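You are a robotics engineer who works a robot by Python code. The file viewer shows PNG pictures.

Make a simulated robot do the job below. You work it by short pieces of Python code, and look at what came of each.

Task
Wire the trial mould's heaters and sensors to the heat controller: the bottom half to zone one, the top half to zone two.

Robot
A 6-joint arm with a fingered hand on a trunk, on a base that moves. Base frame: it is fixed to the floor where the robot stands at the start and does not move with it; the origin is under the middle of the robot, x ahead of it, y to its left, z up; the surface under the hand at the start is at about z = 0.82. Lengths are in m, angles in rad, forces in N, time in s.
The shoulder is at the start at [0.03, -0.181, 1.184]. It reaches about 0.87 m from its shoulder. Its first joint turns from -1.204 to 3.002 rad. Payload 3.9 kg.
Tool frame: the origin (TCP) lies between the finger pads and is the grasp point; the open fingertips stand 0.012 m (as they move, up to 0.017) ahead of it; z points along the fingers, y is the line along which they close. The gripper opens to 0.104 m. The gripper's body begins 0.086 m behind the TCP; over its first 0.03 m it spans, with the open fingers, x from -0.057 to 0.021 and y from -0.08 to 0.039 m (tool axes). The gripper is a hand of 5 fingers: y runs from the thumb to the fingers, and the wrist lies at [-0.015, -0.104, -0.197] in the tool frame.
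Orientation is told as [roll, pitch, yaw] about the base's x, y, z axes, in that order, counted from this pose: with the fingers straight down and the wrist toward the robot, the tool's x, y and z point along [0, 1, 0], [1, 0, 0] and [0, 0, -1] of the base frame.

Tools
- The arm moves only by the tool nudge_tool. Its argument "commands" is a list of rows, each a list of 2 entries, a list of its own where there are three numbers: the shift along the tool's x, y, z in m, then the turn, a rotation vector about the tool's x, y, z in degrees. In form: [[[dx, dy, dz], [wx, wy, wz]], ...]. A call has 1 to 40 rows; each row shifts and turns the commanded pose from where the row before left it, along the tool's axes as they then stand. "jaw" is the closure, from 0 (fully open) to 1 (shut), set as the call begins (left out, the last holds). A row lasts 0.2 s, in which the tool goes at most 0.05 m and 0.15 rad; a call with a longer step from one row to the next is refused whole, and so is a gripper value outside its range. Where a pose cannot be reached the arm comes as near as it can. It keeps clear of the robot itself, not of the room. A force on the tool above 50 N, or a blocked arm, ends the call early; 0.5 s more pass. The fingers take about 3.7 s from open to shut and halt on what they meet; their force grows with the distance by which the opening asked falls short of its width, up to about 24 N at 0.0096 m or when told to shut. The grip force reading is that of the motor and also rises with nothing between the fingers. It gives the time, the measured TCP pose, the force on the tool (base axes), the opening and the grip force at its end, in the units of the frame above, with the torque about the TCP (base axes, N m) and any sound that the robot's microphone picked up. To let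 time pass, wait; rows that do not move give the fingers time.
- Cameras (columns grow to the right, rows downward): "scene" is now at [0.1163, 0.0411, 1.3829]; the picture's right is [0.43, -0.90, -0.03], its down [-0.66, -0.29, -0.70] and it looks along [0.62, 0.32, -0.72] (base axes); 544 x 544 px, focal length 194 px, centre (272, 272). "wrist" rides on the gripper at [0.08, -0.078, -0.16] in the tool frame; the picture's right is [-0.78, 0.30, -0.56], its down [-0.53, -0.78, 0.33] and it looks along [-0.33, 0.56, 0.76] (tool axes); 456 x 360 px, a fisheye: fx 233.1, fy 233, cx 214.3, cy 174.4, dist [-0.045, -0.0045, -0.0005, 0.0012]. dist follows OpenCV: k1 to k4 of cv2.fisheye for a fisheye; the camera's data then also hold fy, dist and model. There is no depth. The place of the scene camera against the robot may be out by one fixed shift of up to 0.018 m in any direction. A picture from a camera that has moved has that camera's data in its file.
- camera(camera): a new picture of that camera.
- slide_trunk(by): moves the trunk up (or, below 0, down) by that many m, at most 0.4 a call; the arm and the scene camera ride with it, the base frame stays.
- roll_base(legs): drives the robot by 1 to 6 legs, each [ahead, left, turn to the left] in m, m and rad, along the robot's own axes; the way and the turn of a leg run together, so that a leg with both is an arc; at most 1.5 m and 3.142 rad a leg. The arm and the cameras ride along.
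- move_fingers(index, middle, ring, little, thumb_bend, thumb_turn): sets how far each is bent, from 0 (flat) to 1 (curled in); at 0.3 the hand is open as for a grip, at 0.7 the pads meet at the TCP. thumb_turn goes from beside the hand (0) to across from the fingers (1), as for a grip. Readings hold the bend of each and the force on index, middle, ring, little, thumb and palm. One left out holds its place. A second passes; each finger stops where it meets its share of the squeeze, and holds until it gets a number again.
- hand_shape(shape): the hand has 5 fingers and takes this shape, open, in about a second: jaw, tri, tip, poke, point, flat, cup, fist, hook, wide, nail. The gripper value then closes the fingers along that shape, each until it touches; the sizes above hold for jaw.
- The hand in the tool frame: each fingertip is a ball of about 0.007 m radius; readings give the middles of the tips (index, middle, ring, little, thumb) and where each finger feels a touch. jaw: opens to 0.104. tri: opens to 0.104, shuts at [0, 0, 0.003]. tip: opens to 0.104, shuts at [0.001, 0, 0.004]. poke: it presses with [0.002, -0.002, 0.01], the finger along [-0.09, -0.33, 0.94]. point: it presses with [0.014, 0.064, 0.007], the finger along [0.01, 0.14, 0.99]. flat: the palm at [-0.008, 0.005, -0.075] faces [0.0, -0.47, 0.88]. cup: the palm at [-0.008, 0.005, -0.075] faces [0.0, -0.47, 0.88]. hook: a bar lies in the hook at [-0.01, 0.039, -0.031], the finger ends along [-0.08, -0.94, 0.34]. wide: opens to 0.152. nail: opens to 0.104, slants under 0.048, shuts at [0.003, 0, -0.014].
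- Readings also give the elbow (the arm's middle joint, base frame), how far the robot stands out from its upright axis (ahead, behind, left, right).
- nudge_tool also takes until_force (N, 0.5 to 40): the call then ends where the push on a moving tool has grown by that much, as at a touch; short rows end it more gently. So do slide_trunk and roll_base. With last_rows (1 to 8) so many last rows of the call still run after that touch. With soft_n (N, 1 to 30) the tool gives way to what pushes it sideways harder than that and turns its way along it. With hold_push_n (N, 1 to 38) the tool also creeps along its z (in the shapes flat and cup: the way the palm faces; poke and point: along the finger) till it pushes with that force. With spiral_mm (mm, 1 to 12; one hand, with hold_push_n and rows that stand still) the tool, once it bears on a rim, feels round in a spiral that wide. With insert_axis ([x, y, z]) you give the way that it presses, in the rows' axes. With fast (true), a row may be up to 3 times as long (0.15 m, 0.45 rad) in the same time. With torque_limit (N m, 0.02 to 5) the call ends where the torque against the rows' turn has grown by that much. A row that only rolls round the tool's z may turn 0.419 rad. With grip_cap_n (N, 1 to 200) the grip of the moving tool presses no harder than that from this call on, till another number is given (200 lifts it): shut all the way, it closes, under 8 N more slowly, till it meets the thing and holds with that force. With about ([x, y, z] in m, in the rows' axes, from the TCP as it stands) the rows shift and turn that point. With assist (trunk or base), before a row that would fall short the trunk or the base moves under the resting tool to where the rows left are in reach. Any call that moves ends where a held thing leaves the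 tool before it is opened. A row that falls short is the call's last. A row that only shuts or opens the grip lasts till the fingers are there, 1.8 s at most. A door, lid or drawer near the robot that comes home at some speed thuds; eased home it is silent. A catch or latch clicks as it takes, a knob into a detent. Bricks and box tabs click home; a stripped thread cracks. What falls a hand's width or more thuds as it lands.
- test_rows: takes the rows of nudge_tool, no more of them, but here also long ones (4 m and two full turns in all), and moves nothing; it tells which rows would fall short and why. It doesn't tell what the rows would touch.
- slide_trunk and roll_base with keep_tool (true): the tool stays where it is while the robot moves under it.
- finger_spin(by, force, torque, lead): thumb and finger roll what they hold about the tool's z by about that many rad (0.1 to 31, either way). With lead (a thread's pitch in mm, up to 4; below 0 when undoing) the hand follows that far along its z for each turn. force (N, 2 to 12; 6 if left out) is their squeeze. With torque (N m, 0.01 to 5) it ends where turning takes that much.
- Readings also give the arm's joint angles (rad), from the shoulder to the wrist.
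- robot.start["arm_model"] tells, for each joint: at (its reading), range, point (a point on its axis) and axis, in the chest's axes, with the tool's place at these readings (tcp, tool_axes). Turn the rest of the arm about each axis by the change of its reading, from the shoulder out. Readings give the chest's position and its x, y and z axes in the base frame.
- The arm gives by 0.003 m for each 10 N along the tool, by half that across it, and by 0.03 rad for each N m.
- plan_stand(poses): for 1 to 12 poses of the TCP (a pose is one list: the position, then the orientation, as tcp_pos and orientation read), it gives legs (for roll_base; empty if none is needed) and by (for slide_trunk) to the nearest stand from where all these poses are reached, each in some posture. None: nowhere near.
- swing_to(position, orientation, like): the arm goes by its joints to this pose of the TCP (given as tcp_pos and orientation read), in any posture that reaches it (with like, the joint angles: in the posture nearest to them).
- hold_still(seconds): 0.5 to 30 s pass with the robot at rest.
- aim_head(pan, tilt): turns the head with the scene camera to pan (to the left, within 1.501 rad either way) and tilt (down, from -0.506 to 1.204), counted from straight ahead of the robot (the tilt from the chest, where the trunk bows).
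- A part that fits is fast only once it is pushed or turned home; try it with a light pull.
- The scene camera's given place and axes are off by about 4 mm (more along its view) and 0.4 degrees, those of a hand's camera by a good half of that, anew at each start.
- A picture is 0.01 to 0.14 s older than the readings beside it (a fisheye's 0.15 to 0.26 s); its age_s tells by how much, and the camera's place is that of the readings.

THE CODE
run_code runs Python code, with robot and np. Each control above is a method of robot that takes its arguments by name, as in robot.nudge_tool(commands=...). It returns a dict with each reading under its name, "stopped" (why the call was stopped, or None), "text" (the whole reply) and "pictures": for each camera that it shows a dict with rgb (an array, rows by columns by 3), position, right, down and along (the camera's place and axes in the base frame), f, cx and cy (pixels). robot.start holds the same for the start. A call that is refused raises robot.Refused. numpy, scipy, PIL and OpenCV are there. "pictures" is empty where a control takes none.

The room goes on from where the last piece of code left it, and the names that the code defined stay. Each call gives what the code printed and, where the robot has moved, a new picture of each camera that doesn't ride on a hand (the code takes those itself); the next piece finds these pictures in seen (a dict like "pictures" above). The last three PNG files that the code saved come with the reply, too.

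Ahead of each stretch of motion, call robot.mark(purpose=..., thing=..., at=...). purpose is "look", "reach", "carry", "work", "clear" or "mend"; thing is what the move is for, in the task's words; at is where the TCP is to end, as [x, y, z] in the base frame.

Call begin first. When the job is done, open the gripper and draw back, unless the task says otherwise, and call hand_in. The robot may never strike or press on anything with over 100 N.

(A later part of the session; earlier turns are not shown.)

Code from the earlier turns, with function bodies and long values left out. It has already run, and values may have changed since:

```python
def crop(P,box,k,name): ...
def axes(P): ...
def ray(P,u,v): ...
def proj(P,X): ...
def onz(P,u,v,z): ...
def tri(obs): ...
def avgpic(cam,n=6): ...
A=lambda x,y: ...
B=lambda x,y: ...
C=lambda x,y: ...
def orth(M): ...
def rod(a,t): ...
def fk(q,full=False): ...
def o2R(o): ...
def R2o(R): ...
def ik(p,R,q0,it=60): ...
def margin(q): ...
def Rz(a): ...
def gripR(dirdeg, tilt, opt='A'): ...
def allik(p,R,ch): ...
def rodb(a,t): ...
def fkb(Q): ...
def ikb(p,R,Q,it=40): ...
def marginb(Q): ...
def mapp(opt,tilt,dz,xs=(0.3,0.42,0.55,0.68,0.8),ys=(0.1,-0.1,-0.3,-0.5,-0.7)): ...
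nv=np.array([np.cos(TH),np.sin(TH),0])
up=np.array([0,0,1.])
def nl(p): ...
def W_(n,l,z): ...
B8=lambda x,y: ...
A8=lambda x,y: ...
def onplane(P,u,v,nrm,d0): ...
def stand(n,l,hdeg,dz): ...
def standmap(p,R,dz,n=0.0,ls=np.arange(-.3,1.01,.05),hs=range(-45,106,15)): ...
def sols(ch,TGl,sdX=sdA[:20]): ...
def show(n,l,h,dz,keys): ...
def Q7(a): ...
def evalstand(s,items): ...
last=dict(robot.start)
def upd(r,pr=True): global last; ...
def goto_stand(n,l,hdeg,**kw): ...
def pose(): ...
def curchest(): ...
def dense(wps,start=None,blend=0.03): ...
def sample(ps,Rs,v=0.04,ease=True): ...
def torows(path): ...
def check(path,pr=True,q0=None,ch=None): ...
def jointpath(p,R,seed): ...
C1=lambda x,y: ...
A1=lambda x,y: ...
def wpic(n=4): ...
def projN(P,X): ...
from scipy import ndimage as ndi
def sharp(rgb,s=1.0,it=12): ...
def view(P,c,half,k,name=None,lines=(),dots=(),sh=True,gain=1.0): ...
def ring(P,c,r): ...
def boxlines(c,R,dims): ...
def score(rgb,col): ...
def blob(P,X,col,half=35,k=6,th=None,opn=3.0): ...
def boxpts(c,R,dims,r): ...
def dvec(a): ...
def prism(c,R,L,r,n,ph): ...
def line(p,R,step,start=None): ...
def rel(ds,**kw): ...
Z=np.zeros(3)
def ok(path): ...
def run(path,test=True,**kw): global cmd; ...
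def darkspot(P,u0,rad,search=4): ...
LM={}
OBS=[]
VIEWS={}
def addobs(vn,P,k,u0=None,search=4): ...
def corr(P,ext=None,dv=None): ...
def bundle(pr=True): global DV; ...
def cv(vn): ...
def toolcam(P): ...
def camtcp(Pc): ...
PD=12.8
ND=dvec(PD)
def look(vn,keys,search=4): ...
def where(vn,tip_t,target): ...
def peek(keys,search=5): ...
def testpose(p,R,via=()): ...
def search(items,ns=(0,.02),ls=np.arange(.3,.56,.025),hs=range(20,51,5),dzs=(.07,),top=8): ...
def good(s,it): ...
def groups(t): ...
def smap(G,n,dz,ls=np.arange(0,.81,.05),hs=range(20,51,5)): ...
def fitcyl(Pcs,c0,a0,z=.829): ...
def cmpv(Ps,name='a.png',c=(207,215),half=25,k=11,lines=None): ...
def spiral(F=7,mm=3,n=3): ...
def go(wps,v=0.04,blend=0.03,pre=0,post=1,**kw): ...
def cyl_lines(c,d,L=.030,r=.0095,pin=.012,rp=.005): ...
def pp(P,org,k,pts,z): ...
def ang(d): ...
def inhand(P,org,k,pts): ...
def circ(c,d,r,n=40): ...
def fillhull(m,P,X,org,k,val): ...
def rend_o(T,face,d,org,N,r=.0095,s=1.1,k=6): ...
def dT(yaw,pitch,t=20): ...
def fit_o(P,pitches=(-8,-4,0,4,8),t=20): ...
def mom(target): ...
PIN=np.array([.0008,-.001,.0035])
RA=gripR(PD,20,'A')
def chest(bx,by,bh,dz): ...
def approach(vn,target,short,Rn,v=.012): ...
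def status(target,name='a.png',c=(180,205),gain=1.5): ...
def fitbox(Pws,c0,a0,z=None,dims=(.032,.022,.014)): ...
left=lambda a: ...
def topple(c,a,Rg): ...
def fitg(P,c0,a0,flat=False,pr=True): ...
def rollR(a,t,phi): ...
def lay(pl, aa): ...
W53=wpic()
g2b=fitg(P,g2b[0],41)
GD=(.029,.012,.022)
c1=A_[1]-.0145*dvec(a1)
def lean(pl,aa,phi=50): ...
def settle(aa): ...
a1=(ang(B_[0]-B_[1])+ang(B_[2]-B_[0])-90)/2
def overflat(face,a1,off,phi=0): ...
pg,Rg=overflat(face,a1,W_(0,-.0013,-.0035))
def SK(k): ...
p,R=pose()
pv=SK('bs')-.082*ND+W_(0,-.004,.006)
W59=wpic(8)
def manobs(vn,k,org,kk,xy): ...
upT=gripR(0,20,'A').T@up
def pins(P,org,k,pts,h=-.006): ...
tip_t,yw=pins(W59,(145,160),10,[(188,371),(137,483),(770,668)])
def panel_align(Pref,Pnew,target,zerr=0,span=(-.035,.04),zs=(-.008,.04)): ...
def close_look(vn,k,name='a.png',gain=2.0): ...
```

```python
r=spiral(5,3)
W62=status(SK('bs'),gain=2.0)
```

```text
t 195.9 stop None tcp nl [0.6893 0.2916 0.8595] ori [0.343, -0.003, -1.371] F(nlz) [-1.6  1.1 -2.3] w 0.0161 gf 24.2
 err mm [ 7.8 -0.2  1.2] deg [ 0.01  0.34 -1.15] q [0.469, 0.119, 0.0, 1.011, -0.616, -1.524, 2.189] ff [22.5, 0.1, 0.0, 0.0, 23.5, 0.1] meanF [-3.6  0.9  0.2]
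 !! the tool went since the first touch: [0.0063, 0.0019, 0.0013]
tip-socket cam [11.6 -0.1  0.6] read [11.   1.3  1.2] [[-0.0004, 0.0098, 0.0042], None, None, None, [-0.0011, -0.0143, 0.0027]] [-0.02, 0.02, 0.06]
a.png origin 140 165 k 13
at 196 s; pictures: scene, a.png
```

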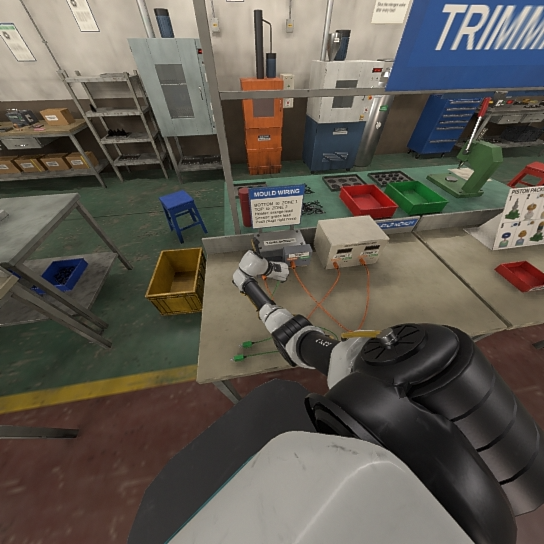

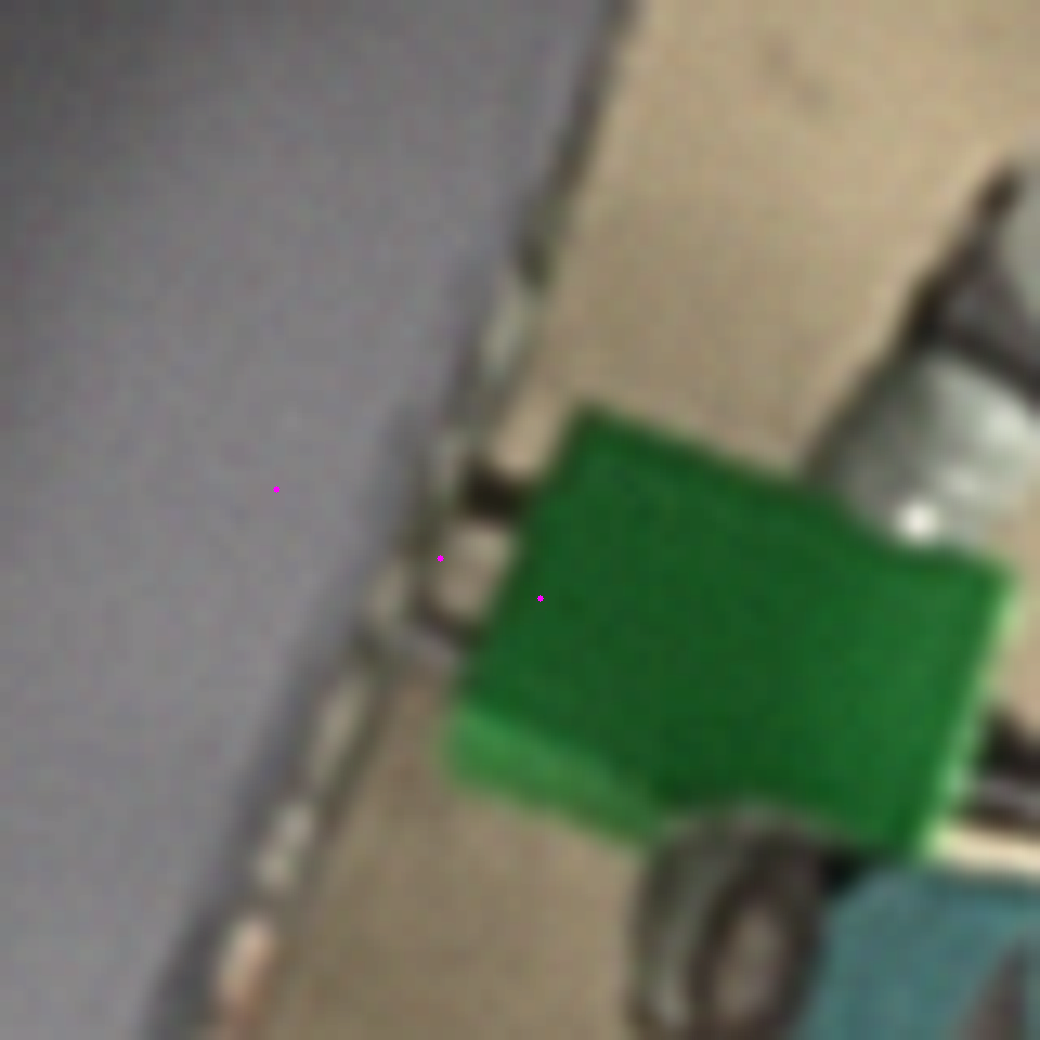

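```python
r=rel([W_(.002,.0009,.0001)]*2+[W_(.002,.0005,0)]*4+[Z,Z],until_force=22)
mom(SK('bs')); W63=status(SK('bs'),c=(190,210),gain=2.0)
```

```text
t 197.7 stop None tcp nl [0.6953 0.2911 0.8585] ori [0.337, -0.006, -1.377] F(nlz) [-12.6  -2.   -1.8] w 0.0162 gf 24.3
 err mm [-6.1 -4.3 -1.2] deg [-0.16  0.35 -0.35] q [0.508, 0.119, 0.0, 0.944, -0.62, -1.508, 2.201] ff [25.0, 0.0, 0.0, 0.0, 23.5, 0.0] meanF [-12.7  -1.3  -0. ]
 !! heard: snap
  M about pin (n,l,z) [-0.01 -0.07  0.02] lever -0.027
tip-socket cam [18.   0.1 -0.8] read [16.9  0.5 -0. ] [[0.0001, 0.0117, 0.0041], None, None, None, [-0.0007, -0.0136, 0.0035]] [-0.02, 0.01, 0.01]
a.png origin 150 170 k 13
at 198 s; pictures: scene, a.png
```

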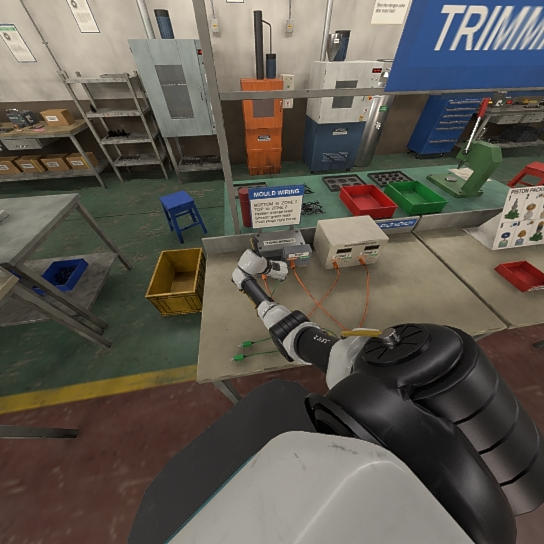

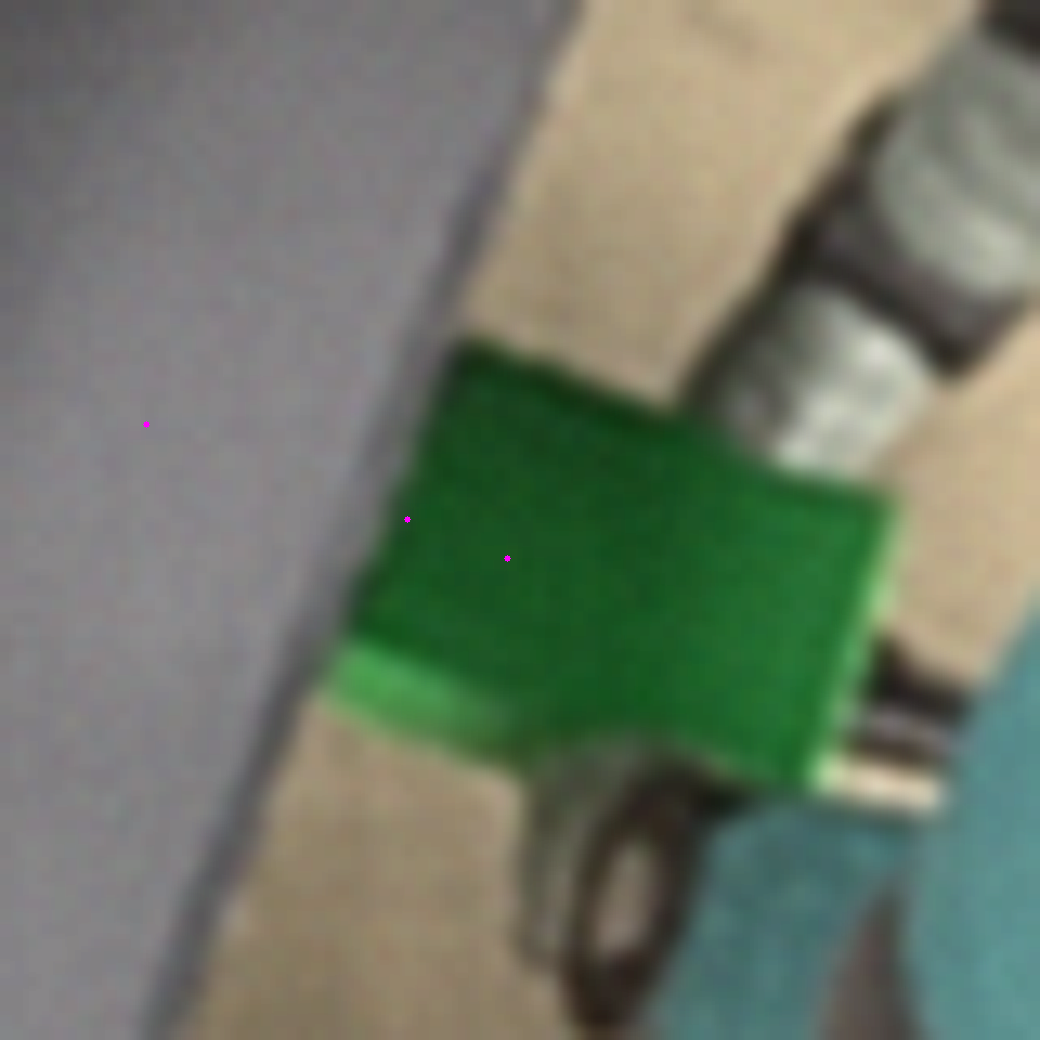

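```python
r=rel([W_(-.003,-.0013,0)]*2+[W_(-.002,-.0004,0)]*2+[Z,Z])
W64=status(SK('bs'),'c.png',c=(190,210),gain=2.0)
print('box corner',nl(onplane(corr(W53),445/2.5,222/2.5,nv,.719)))
g2b=fitg(cv('W59'),g2b[0],g2b[1])
assert nl(np.array(r['mean force']))[0]>2
p,R=pose()
robot.mark(purpose='clear',thing='green sensor plug in the mould bottom half',at=(p-.02*ND+[0,0,.04]).tolist())
rel([.0015*ND,Z],jaw=0.68)
c1,a1=g2b; Rg=rollR(a1,20,-4); pg=np.r_[(c1-.001*dvec(a1))[:2],.8378]-Rg@PIN
robot.mark(purpose='reach',thing='other plug of the green sensor lead',at=pg.tolist())
go([(p-.018*ND+[0,0,.042],R),(W_(.685,.43,.895),Rg),(pg+W_(-.003,.002,.025),Rg)],blend=.03,v=.035,post=2)
W65=wpic(); crop(W65,(0,0,456,360),2.5,'a.png'); c1,a1=fitg(corr(W65),c1,a1)
view(corr(W65),c1,45,11,'b.png',boxlines(c1,Rz(np.radians(a1)),GD),gain=1.4);
```

```text
t 199.3 stop None tcp nl [0.6947 0.2906 0.86  ] ori [0.345, -0.003, -1.37] F(nlz) [ 2.5  2.1 -2. ] w 0.0161 gf 23.7
 err mm [9.5 2.9 1.5] deg [ 0.15 -0.46  0.4 ] q [0.476, 0.12, 0.0, 0.998, -0.62, -1.515, 2.19] ff [21.8, 0.0, 0.0, 0.1, 24.2, 0.0] meanF [ 1.5  2.  -3. ]
tip-socket cam [15.8  0.   0.5] read [16.4  0.3  1.8] [[-0.0003, 0.0095, 0.0036], None, None, None, [0.0014, -0.0152, 0.0031]] [-0.08, -0.02, 0.16]
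c.png origin 150 170 k 13
box corner [0.719  0.3797 0.842 ]
fit [0.7264 0.4328 0.831 ] 31.282268189054758 rms 0.32
Traceback (most recent call last):
  File "code88", line 6, in <module>
    assert nl(np.array(r['mean force']))[0]>2
           ^^^^^^^^^^^^^^^^^^^^^^^^^^^^^^^^^^
AssertionError
at 199 s; pictures: scene, c.png
```

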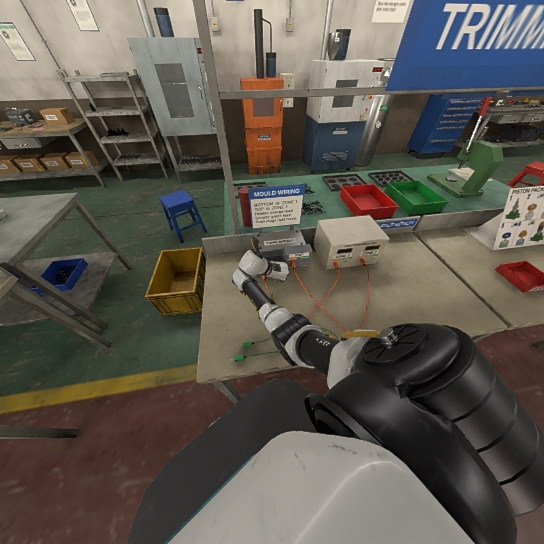

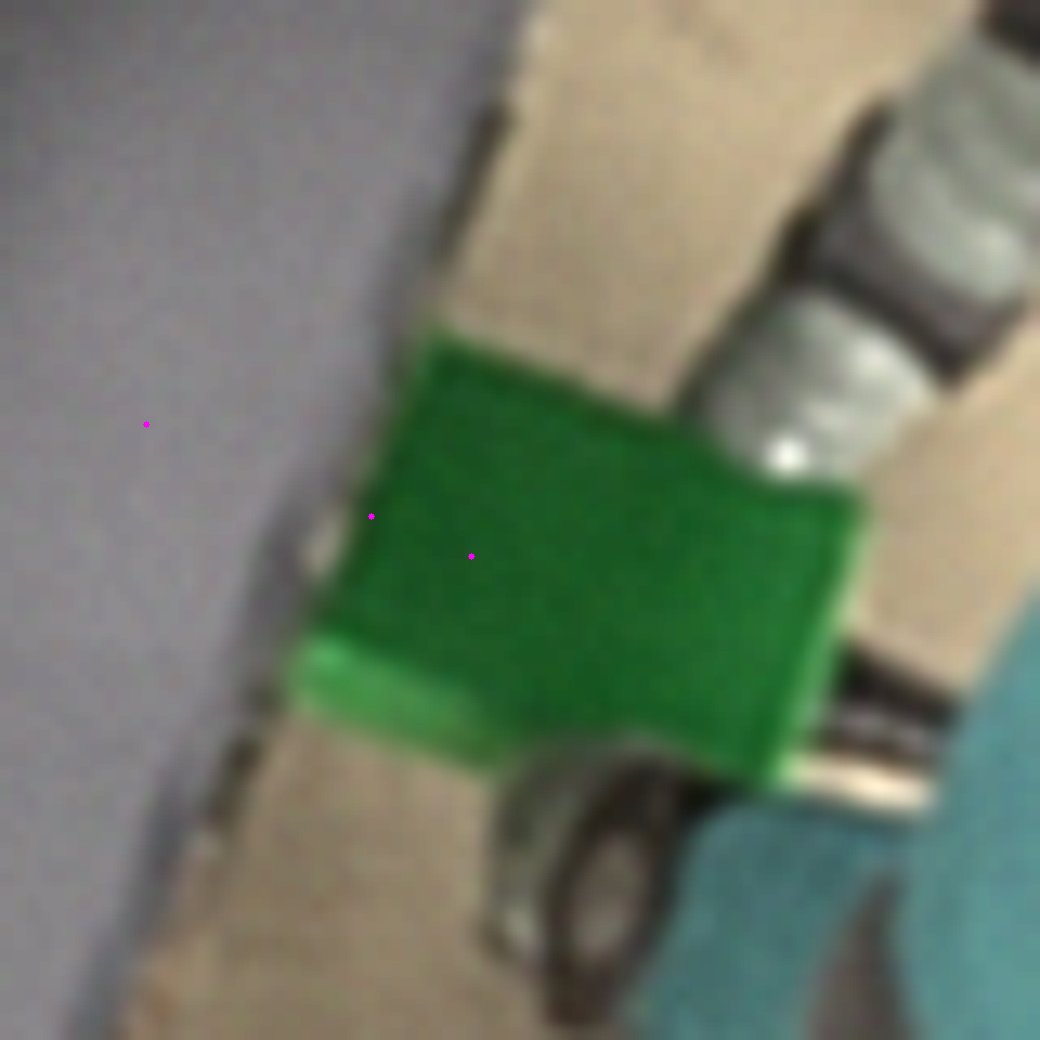

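```python
r=rel([W_(-.0013,.0005,-.001),Z,Z])
assert nl(np.array(r['mean force']))[0]>2
p,R=pose()
robot.mark(purpose='clear',thing='green sensor plug in the mould bottom half',at=(p-.02*ND+[0,0,.04]).tolist())
rel([W_(.002,.001,0),Z],jaw=0.68)
c1,a1=g2b; Rg=rollR(a1,20,-4); pg=np.r_[(c1-.001*dvec(a1))[:2],.8378]-Rg@PIN
robot.mark(purpose='reach',thing='other plug of the green sensor lead',at=pg.tolist())
go([(p-.018*ND+[0,0,.042],R),(W_(.685,.43,.895),Rg),(pg+W_(-.003,.002,.025),Rg)],blend=.03,v=.035,post=2)
W65=wpic(); crop(W65,(0,0,456,360),2.5,'a.png'); c1,a1=fitg(corr(W65),c1,a1)
view(corr(W65),c1,45,11,'b.png',boxlines(c1,Rz(np.radians(a1)),GD),gain=1.4);
```

```text
t 199.9 stop None tcp nl [0.6944 0.2906 0.86  ] ori [0.347, -0.003, -1.37] F(nlz) [ 3.4  2.1 -3. ] w 0.0161 gf 24.2
 err mm [ 1.  -0.5  1. ] deg [-0.   -0.11  0.  ] q [0.473, 0.12, 0.0, 1.002, -0.621, -1.515, 2.19] ff [21.7, 0.0, 0.1, 0.0, 24.1, 0.0] meanF [ 2.9  2.2 -2.2]
t 201.0 stop None tcp nl [0.6937 0.2919 0.858 ] ori [0.342, -0.004, -1.374] F(nlz) [ 0.3 -0.1  0. ] w 0.0344 gf 0.1
 err mm [-2.7  0.3 -2. ] deg [-0.05  0.29 -0.23] q [0.48, 0.119, 0.0, 0.988, -0.621, -1.515, 2.197] ff [0.0, 0.0, 0.0, 0.0, 0.0, 0.0] 
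rows 11 worst e 0.0001 margin 0.30 maxdq 0.17 end q [ 0.66 -0.07  0.67 -0.88 -1.28  2.13]
t 203.3 stop None tcp nl [0.7206 0.4316 0.8654] ori [0.353, -0.071, -1.025] F(nlz) [0.3 0.  0.5] w 0.0337 gf 0.0
 err mm [-0.3 -1.5 -0.5] deg [ 0.   -0.23  0.01] q [0.641, -0.075, 0.0, 0.707, -0.88, -1.292, 2.119] ff [0.0, 0.0, 0.0, 0.0, 0.0, 0.1] meanF [ 0.1 -0.2 -0.3]
fit [0.7228 0.4306 0.831 ] 36.185966987210534 rms 0.48
b.png origin 151 180 k 11
at 203 s; pictures: scene, a.png, b.png
```

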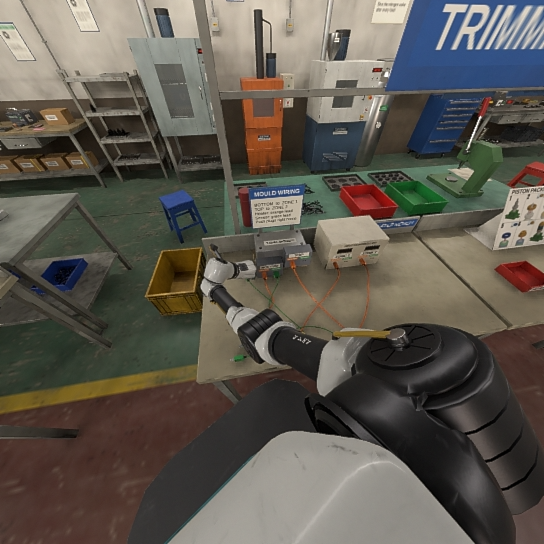

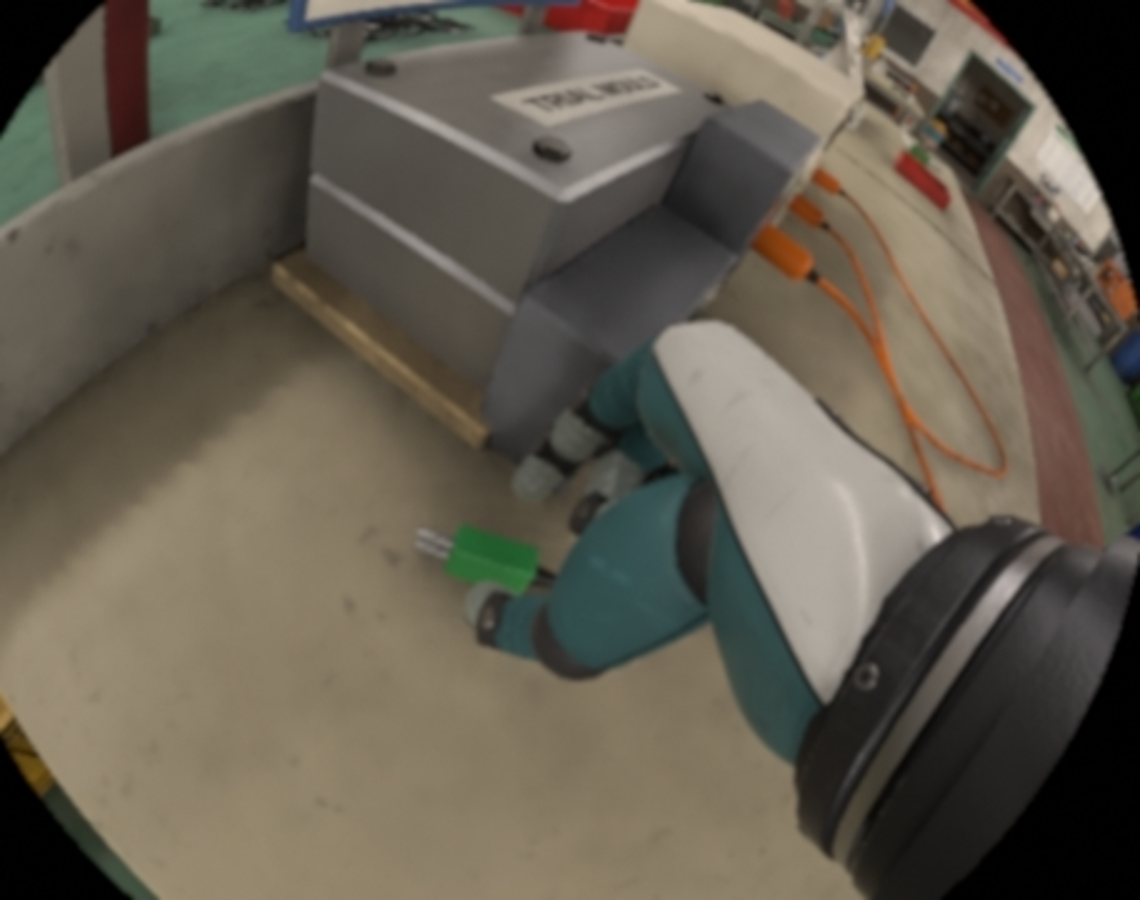

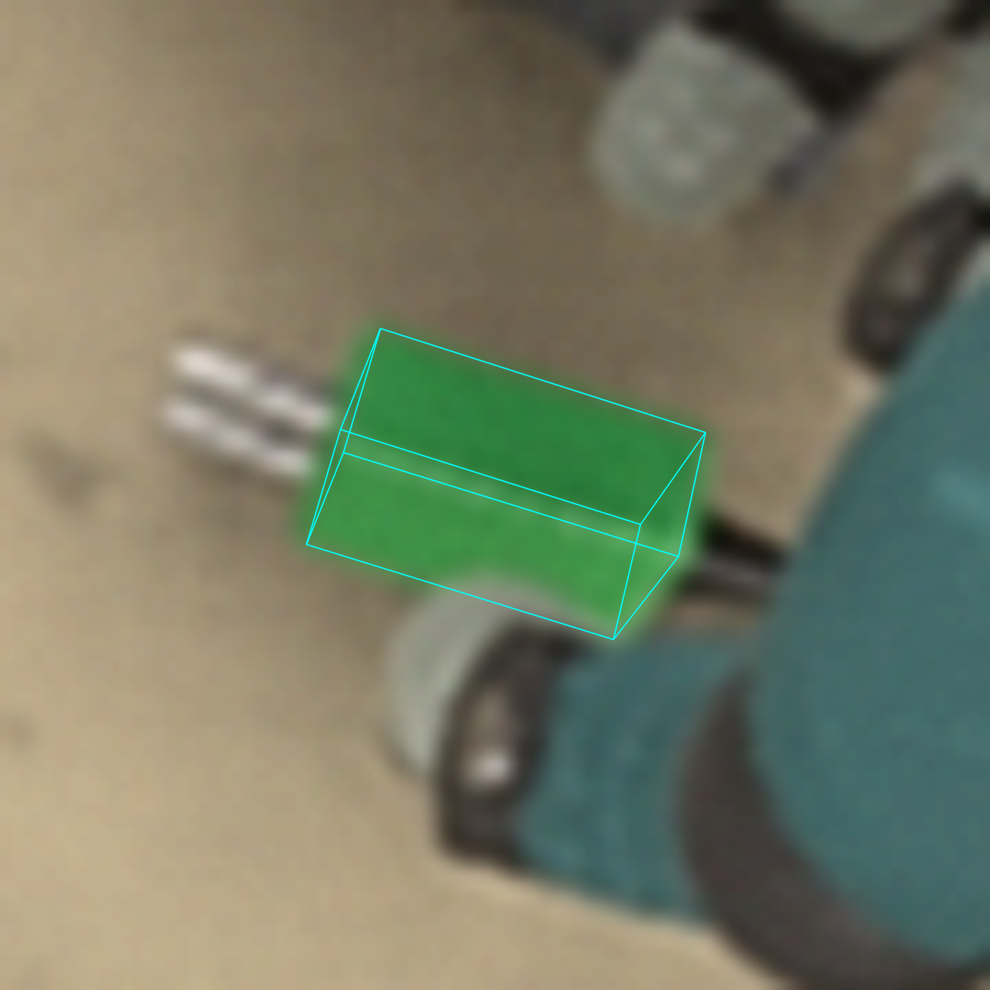

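```python
Rg=rollR(a1-1,20,-3); pg=np.r_[(c1-.001*dvec(a1)+.001*left(a1))[:2],.8378]-Rg@PIN
r=run(line(pg,Rg,.008),jaw=.77); assert np.linalg.norm(r['force'])<3
e=pose()[0]-pg
r=rel([-e*.7,Z,Z],jaw=1.0); print(last['touch'])
assert r['finger forces'][0]>3
def lean(pl,aa,phi=52,via=None):
    p,R=pose(); Rr=rollR(aa,20,phi); t=last['touch']; pin=np.array([.0008,(t[0][1]+t[4][1])/2,.003]); pe=np.r_[pl[:2],.8358]-Rr@pin
    go([(p+[0,0,.006],R)]+(via or [])+[(pe+[0,0,.005],Rr)],v=.035,blend=.01,post=0)
    return run(line(pe-[0,0,.003],Rr,.0015),until_force=2)
def settle(aa):
    p,R=pose(); pc=p+R@PIN
    rel([Z,[0,0,.0015],[0,0,.002]],jaw=0.82)
    R2=rollR(aa,20,24); p2=np.r_[(pc-.010*left(aa))[:2],.8358]-R2@PIN
    path=sample(*dense([(p2,R2)],start=(p+[0,0,.003],R)),v=.035); run(path+[path[-1]])
    return pc
robot.mark(purpose='work',thing='lay the green sensor plug flat so its pins lie side by side',at=W_(.665,.475,.838).tolist())
lean(W_(.665,.476,0),36,52,via=[(W_(.69,.457,.848),rollR(36,20,5))])
pc=settle(36)
W66=wpic(); view(W66,(195,210),50,10,'b.png',gain=1.4); print(last['fingertips'])
```

```text
t 204.6 stop None tcp nl [0.7196 0.4297 0.8421] ori [0.347, -0.054, -0.958] F(nlz) [-0.2  0.5  0. ] w 0.021 gf 0.1
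 err mm [-0.4  0.   1.2] deg [-0.13  0.08 -0.08] q [0.62, -0.061, 0.0, 0.677, -0.864, -1.201, 2.101] ff [0.1, 0.0, 0.1, 0.0, 0.0, 0.0] 
t 206.4 stop None tcp nl [0.7197 0.4313 0.8403] ori [0.347, -0.054, -0.958] F(nlz) [ 0.5 -0.9  0.1] w 0.0058 gf 23.7
 err mm [-0.2  1.7 -0.9] deg [0. 0. 0.] q [0.623, -0.059, 0.0, 0.663, -0.866, -1.196, 2.107] ff [24.5, 0.1, 0.1, 0.0, 24.6, 0.1] meanF [-0.1  0.1  0.2]
[[0.001, 0.0063, 0.0048], None, None, None, [0.0008, -0.0069, 0.003]]
rows 10 worst e 0.0001 margin 0.32 maxdq 0.17 end q [ 0.44  0.16  1.2   0.37 -1.36  1.83]
t 209.1 stop None tcp nl [0.6649 0.474  0.8424] ori [0.349, 0.908, -0.94] F(nlz) [-1.3  1.   0.5] w 0.0057 gf 23.8
 err mm [0.7 0.7 0.3] deg [0.02 0.01 0.14] q [0.436, 0.162, 0.0, 1.22, 0.367, -1.374, 1.833] ff [24.2, 0.0, 0.0, 0.1, 23.8, 0.0] 
t 211.1 stop stopped in row 6: the force on the tool changed by as much as was asked; the commanded pose now lies on the row's line, as far along as the tool got tcp nl [0.6652 0.473  0.8359] ori [0.347, 0.909, -0.938] F(nlz) [ 0.4 -0.2  0.6] w 0.0058 gf 24.0
 err mm [ 1.  -0.3  1.8] deg [0.05 0.1  0.35] q [0.436, 0.162, 0.0, 1.197, 0.368, -1.353, 1.826] ff [23.6, 0.0, 0.0, 0.0, 23.6, 0.1] 
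 !! stopped in row 6: the force on the tool changed by as much as was asked; the commanded pose now lies on the row's line, as far along as the tool got
t 212.8 stop None tcp nl [0.6647 0.4727 0.8416] ori [0.354, 0.911, -0.936] F(nlz) [-1.1  0.5  5.2] w 0.0178 gf 0.1
 err mm [-0.5 -0.3  2.2] deg [ 0.2  -0.18 -0.2 ] q [0.435, 0.164, 0.0, 1.218, 0.368, -1.367, 1.831] ff [4.8, 0.1, 0.1, 0.0, 0.0, 0.0] 
t 214.7 stop None tcp nl [0.6677 0.4637 0.8394] ori [0.352, 0.42, -0.941] F(nlz) [ 0.6 -0.6  0.3] w 0.0197 gf 0.2
 err mm [-1.  -0.8  1.3] deg [ 0.12 -0.12  0.02] q [0.442, -0.028, 0.0, 1.162, -0.305, -1.347, 1.874] ff [0.5, 0.0, 0.0, 0.1, 0.1, 0.1] 
b.png origin 145 160 k 10
[[0.0002, 0.0189, 0.0033], [-0.0097, -0.0041, -0.047], [-0.0254, -0.0068, -0.0556], [-0.0372, -0.0079, -0.0617], [0.0004, -0.0169, 0.0026]]
at 215 s; pictures: scene, b.png
```

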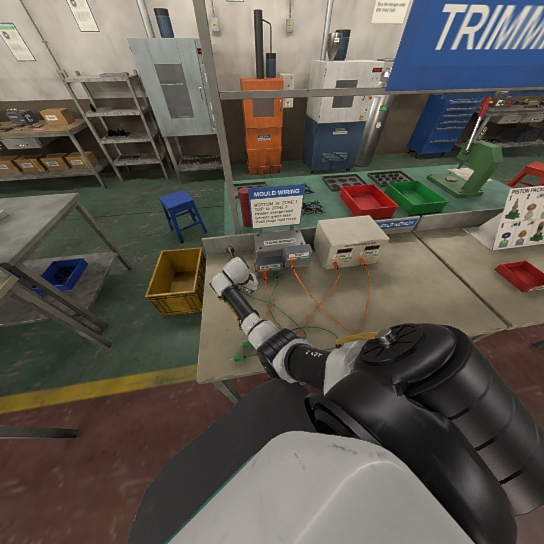

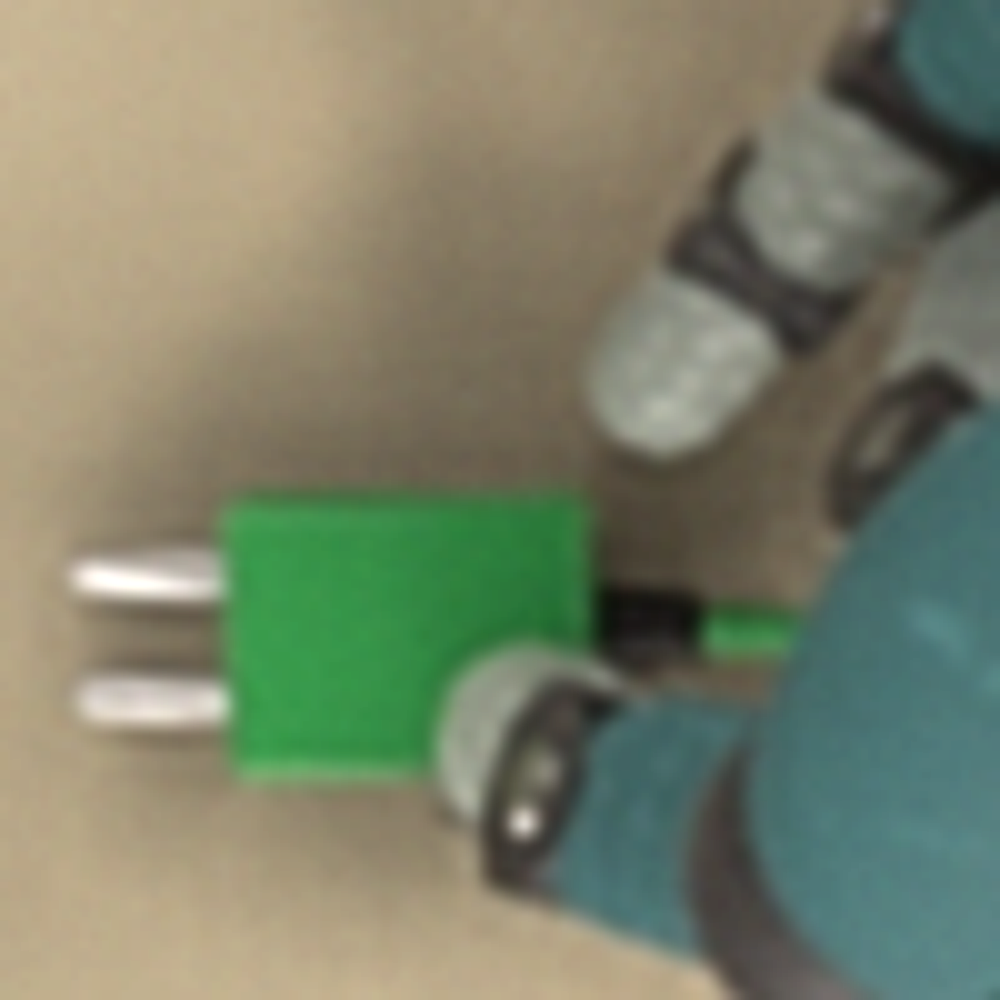

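```python
def flatpose(P,org,k,pts):
    B_=pp(P,org,k,pts,.832); a=np.degrees(np.angle(np.exp(1j*np.radians(ang(B_[0]-B_[1])))+np.exp(1j*np.radians(ang(B_[2]-B_[0])-90)))); face=(B_[0]+B_[2])/2-.0006*dvec(a)
    print('L',np.linalg.norm(B_[0]-B_[1]),'W',np.linalg.norm(B_[0]-B_[2]),a,nl(face)); return face,a
face,a1=flatpose(corr(W66),(145,160),10,[(222,495),(593,493),(232,775)])
def pickflat(face,a1,phi=0):
    robot.mark(purpose='reach',thing='green sensor plug, now flat',at=(face-.022*dvec(a1)).tolist())
    pg,Rg=overflat(face,a1,Z,phi)
    r=run(line(pg,Rg,.006)+[(pg,Rg)])
    P=wpic(); e=(camtcp(corr(P))[0]+pose()[0])/2-pg; e[2]=.0008 if r['finger forces'][4]>1 else .0018
    r=rel([-e,Z,Z,Z],jaw=1.0); print(last['touch'],last['fingertips'])
    P=wpic(); view(corr(P),(195,210),50,10,'b.png',gain=1.4); return P
W67=pickflat(face,a1)
```

```text
L 0.031848838703451475 W 0.024284870124689002 59.45429774029486 [0.6858 0.4947 0.832 ]
t 216.8 stop None tcp nl [0.67   0.4784 0.8475] ori [0.35, 0.002, -0.535] F(nlz) [-0.1  0.2 -0.2] w 0.0343 gf 0.1
 err mm [-0.6  0.9 -0.5] deg [ 0.12  0.05 -0.11] q [0.365, -0.126, 0.0, 1.145, -0.731, -1.082, 1.593] ff [0.0, 0.1, 0.0, 0.0, 0.0, 0.0] 
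t 217.8 stop None tcp nl [0.6714 0.4782 0.8336] ori [0.354, 0.0, -0.538] F(nlz) [0.1 0.3 0. ] w 0.0343 gf 0.1
 err mm [0.8 0.7 1.6] deg [ 0.2  -0.2  -0.28] q [0.372, -0.119, 0.0, 1.084, -0.745, -1.04, 1.637] ff [0.1, 0.0, 0.0, 0.0, 0.5, 0.0] 
t 219.0 stop None tcp nl [0.6688 0.4768 0.832 ] ori [0.345, -0.001, -0.539] F(nlz) [-0.7  1.2  2.7] w 0.016 gf 24.1
 err mm [-1.6 -0.7  0.2] deg [-0.41  0.32 -0.06] q [0.368, -0.119, 0.0, 1.086, -0.747, -1.044, 1.634] ff [24.2, 0.0, 0.0, 0.1, 27.0, 0.0] meanF [-0.2  0.2  3.2]
[[0.0012, 0.0109, 0.0037], None, None, None, [0.0, -0.0155, 0.0039]] [[0.0004, 0.0132, 0.0034], [-0.0085, -0.0038, -0.0507], [-0.0259, -0.007, -0.0592], [-0.0361, -0.0076, -0.0642], [0.0011, -0.0189, 0.0032]]
b.png origin 145 160 k 10
at 219 s; pictures: scene, b.png
```

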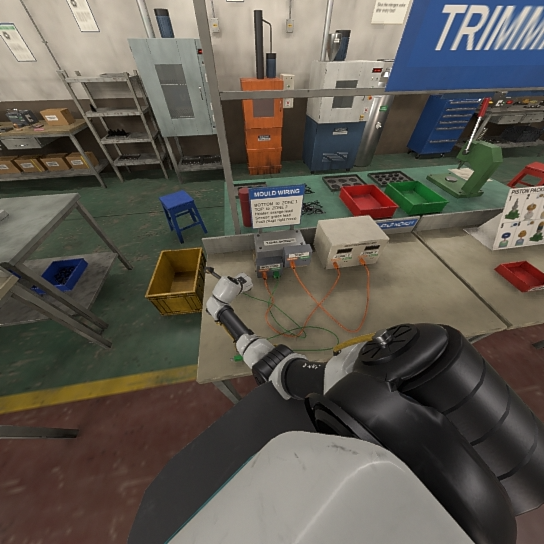

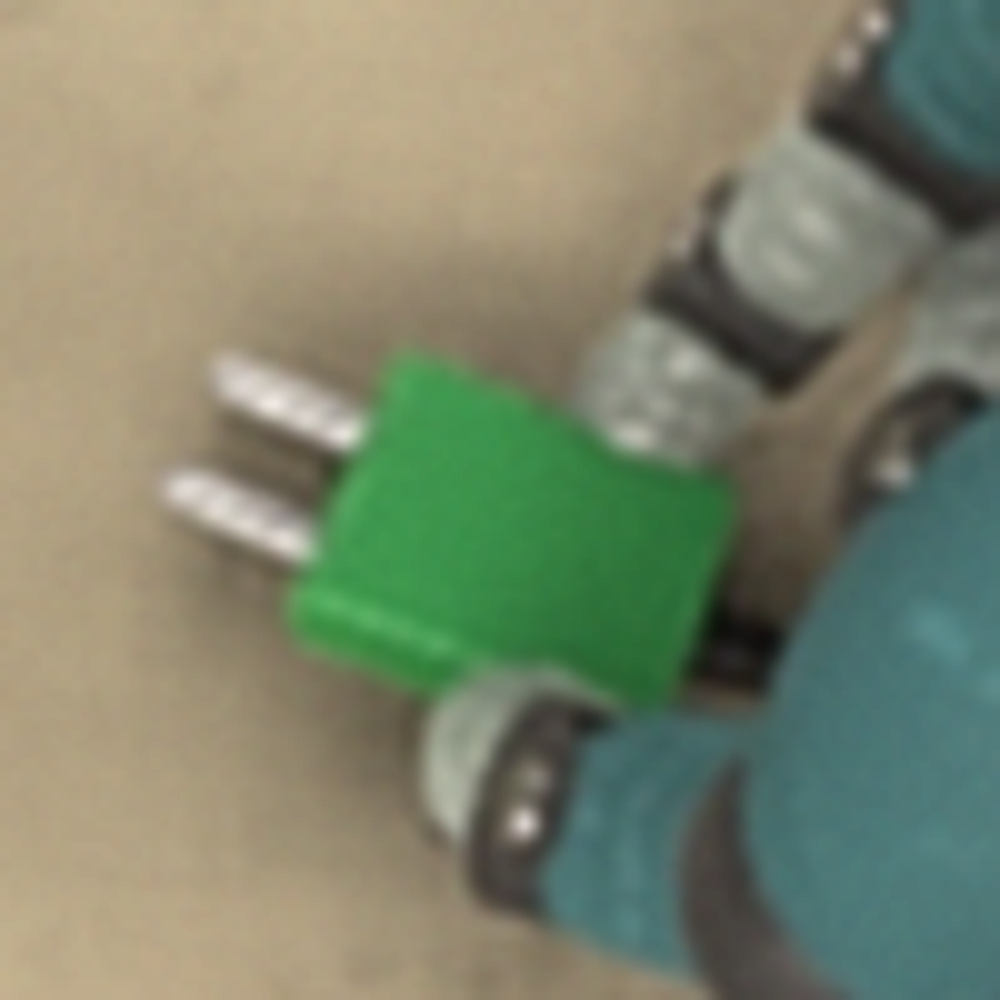

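```python
robot.mark(purpose='carry',thing='green sensor plug to zone one',at=(SK('z1s')-.022*ND+[0,0,.006]).tolist())
p,R=pose(); pv=SK('z1s')-.080*ND+W_(0,-.003,.007)
go([(p+W_(0,-.005,.03),R),(W_(.61,.30,.915),gripR(20,20)),(W_(.595,.12,.915),RA),(pv+W_(-.008,.02,.03),RA),(pv,RA)],v=.04,blend=.04,post=2)
W68=wpic(8); VIEWS['W68']=W68
crop(W68,(0,0,456,360),2.5,'a.png'); view(W68,(195,210),50,10,'b.png',gain=1.4); print(last['touch'])
view(corr(W68),SK('z1s'),25,18,'c.png',dots=[LM['z1s1'],LM['z1s2']],gain=1.5);
```

```text
rows 19 worst e 0.0001 margin 0.26 maxdq 0.13 end q [-0.18  0.88  1.32  0.17 -1.23  2.24]
t 223.2 stop None tcp nl [ 0.6364 -0.0477  0.869 ] ori [0.351, 0.001, -1.34] F(nlz) [0.6 1.2 0.1] w 0.0154 gf 10.9
 err mm [ 2.7 -1.  -2. ] deg [ 0.06 -0.11  0.42] q [-0.188, 0.89, 0.0, 1.335, 0.166, -1.23, 2.248] ff [11.9, 0.0, 0.0, 0.1, 12.2, 0.1] meanF [-0.1  0.1 -0.4]
b.png origin 145 160 k 10
[[-0.001, 0.0108, 0.0057], None, None, None, [0.0016, -0.0141, 0.0026]]
c.png origin 98 160 k 18
at 223 s; pictures: scene, a.png, b.png, c.png
```

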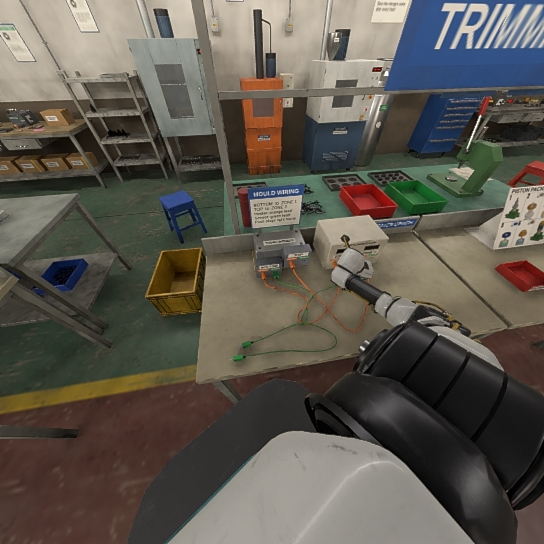

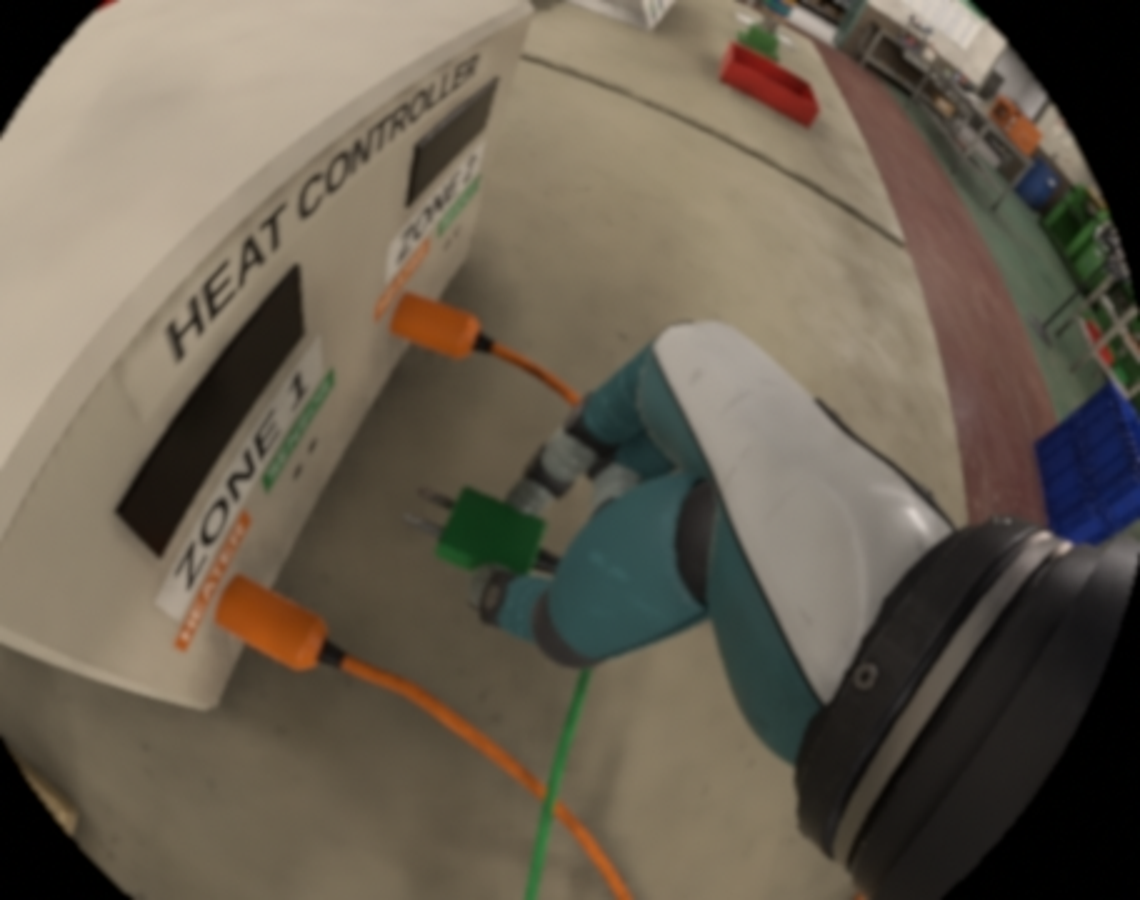

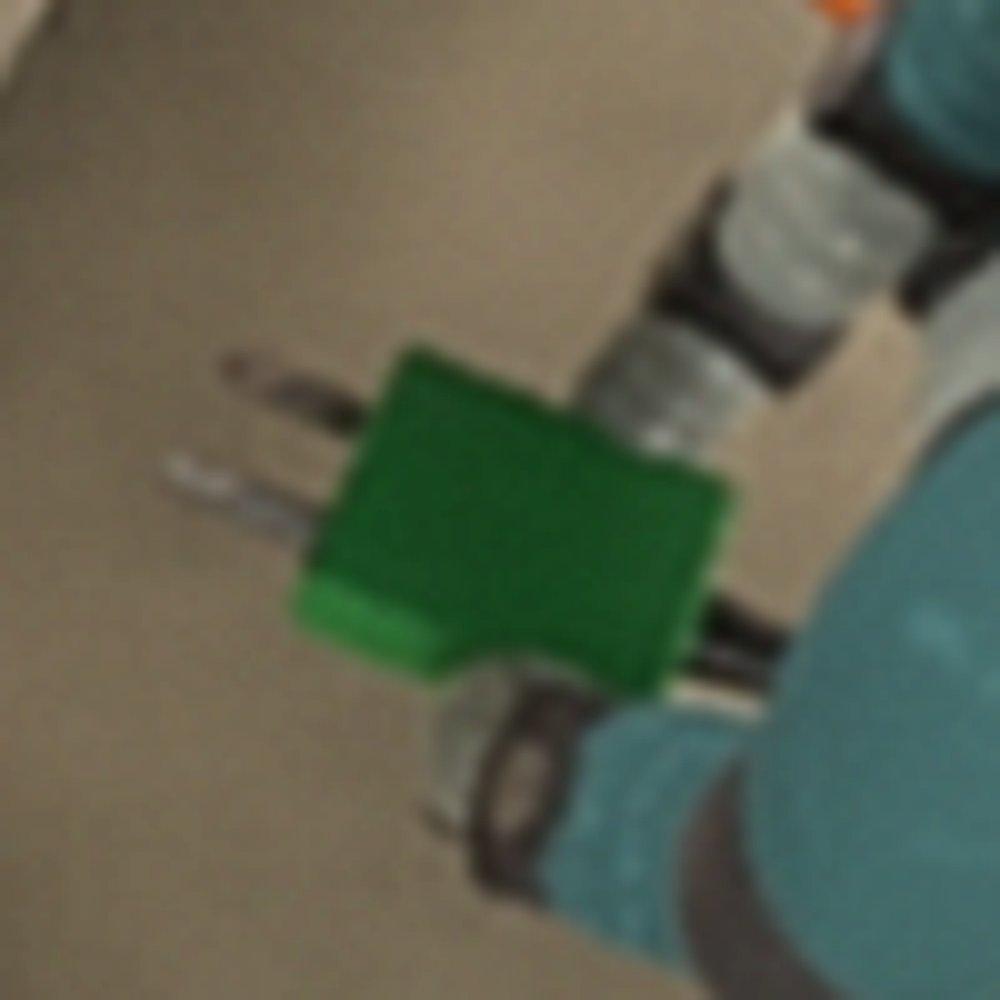

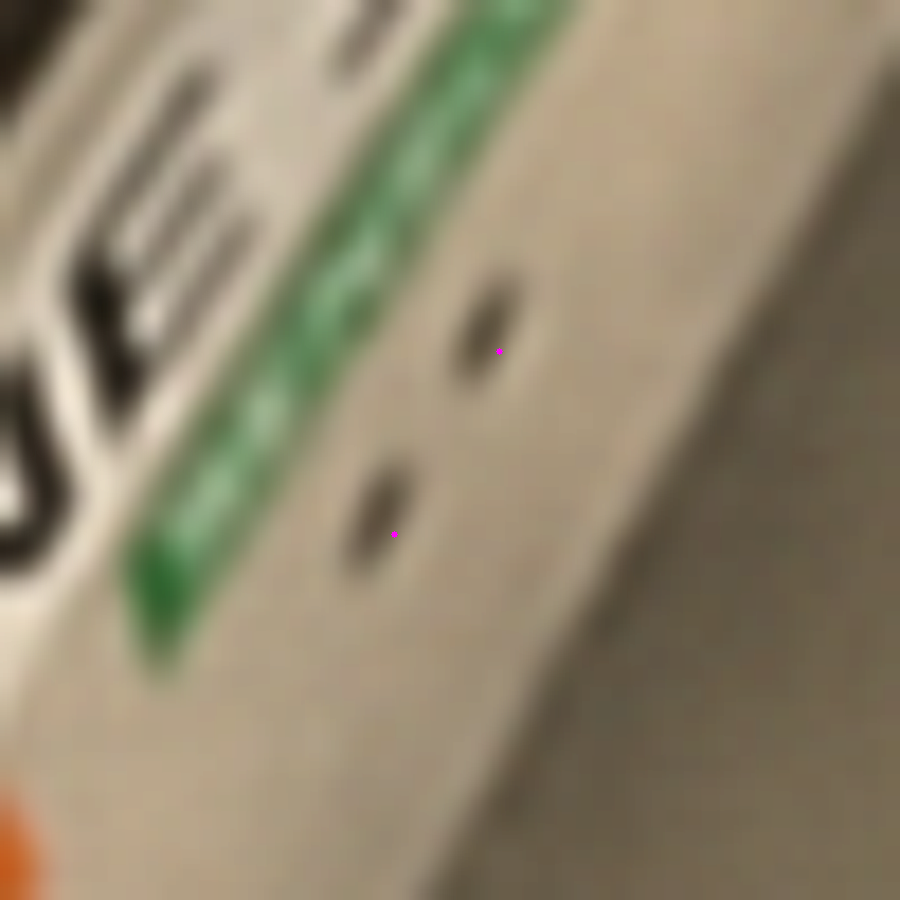

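```python
import inspect
print(nl(pose()[0]))
```

```text
[ 0.6364 -0.0477  0.869 ]
at 223 s; pictures: none, as the robot has not moved
```

```python
manobs('W68','z1s1',(98,160),18,(378,518)); manobs('W68','z1s2',(98,160),18,(486,331)); bundle(False)
print(nl(SK('z1s')), nl(LM['z1s1']), nl(LM['z1s2']))
tip_t,yw=pins(W68,(145,160),10,[(214,356),(161,467),(792,672)])
view(corr(W68),(170,200),60,8,'a.png',dots=[LM['z1s1'],LM['z1s2']],gain=1.5)
print(last['touch'],last['fingertips'])
```

```text
rms px 0.08 max 0.53 ew [1.641  2.314  1.6249 0.9766 2.1229 2.9672] sd [0.25 0.25 0.22 0.42 0.32 0.33] es [-0.2058 -1.4407  5.9984 -0.1302 -5.9094 -2.5164]
[ 0.7139 -0.0448  0.8641] [ 0.714  -0.0392  0.8641] [ 0.7139 -0.0503  0.8641]
tip [ 0.0341 -0.0021  0.0188] spacing 0.011404097656490253 yaw 1.1237046746316464
a.png origin 110 140 k 8
[[-0.001, 0.0108, 0.0057], None, None, None, [0.0016, -0.0141, 0.0026]] [[0.0008, 0.0156, 0.005], [-0.0077, -0.0014, -0.0598], [-0.0248, -0.0043, -0.0659], [-0.0363, -0.0049, -0.0711], [0.0011, -0.0189, 0.0032]]
at 223 s; pictures: a.png
```

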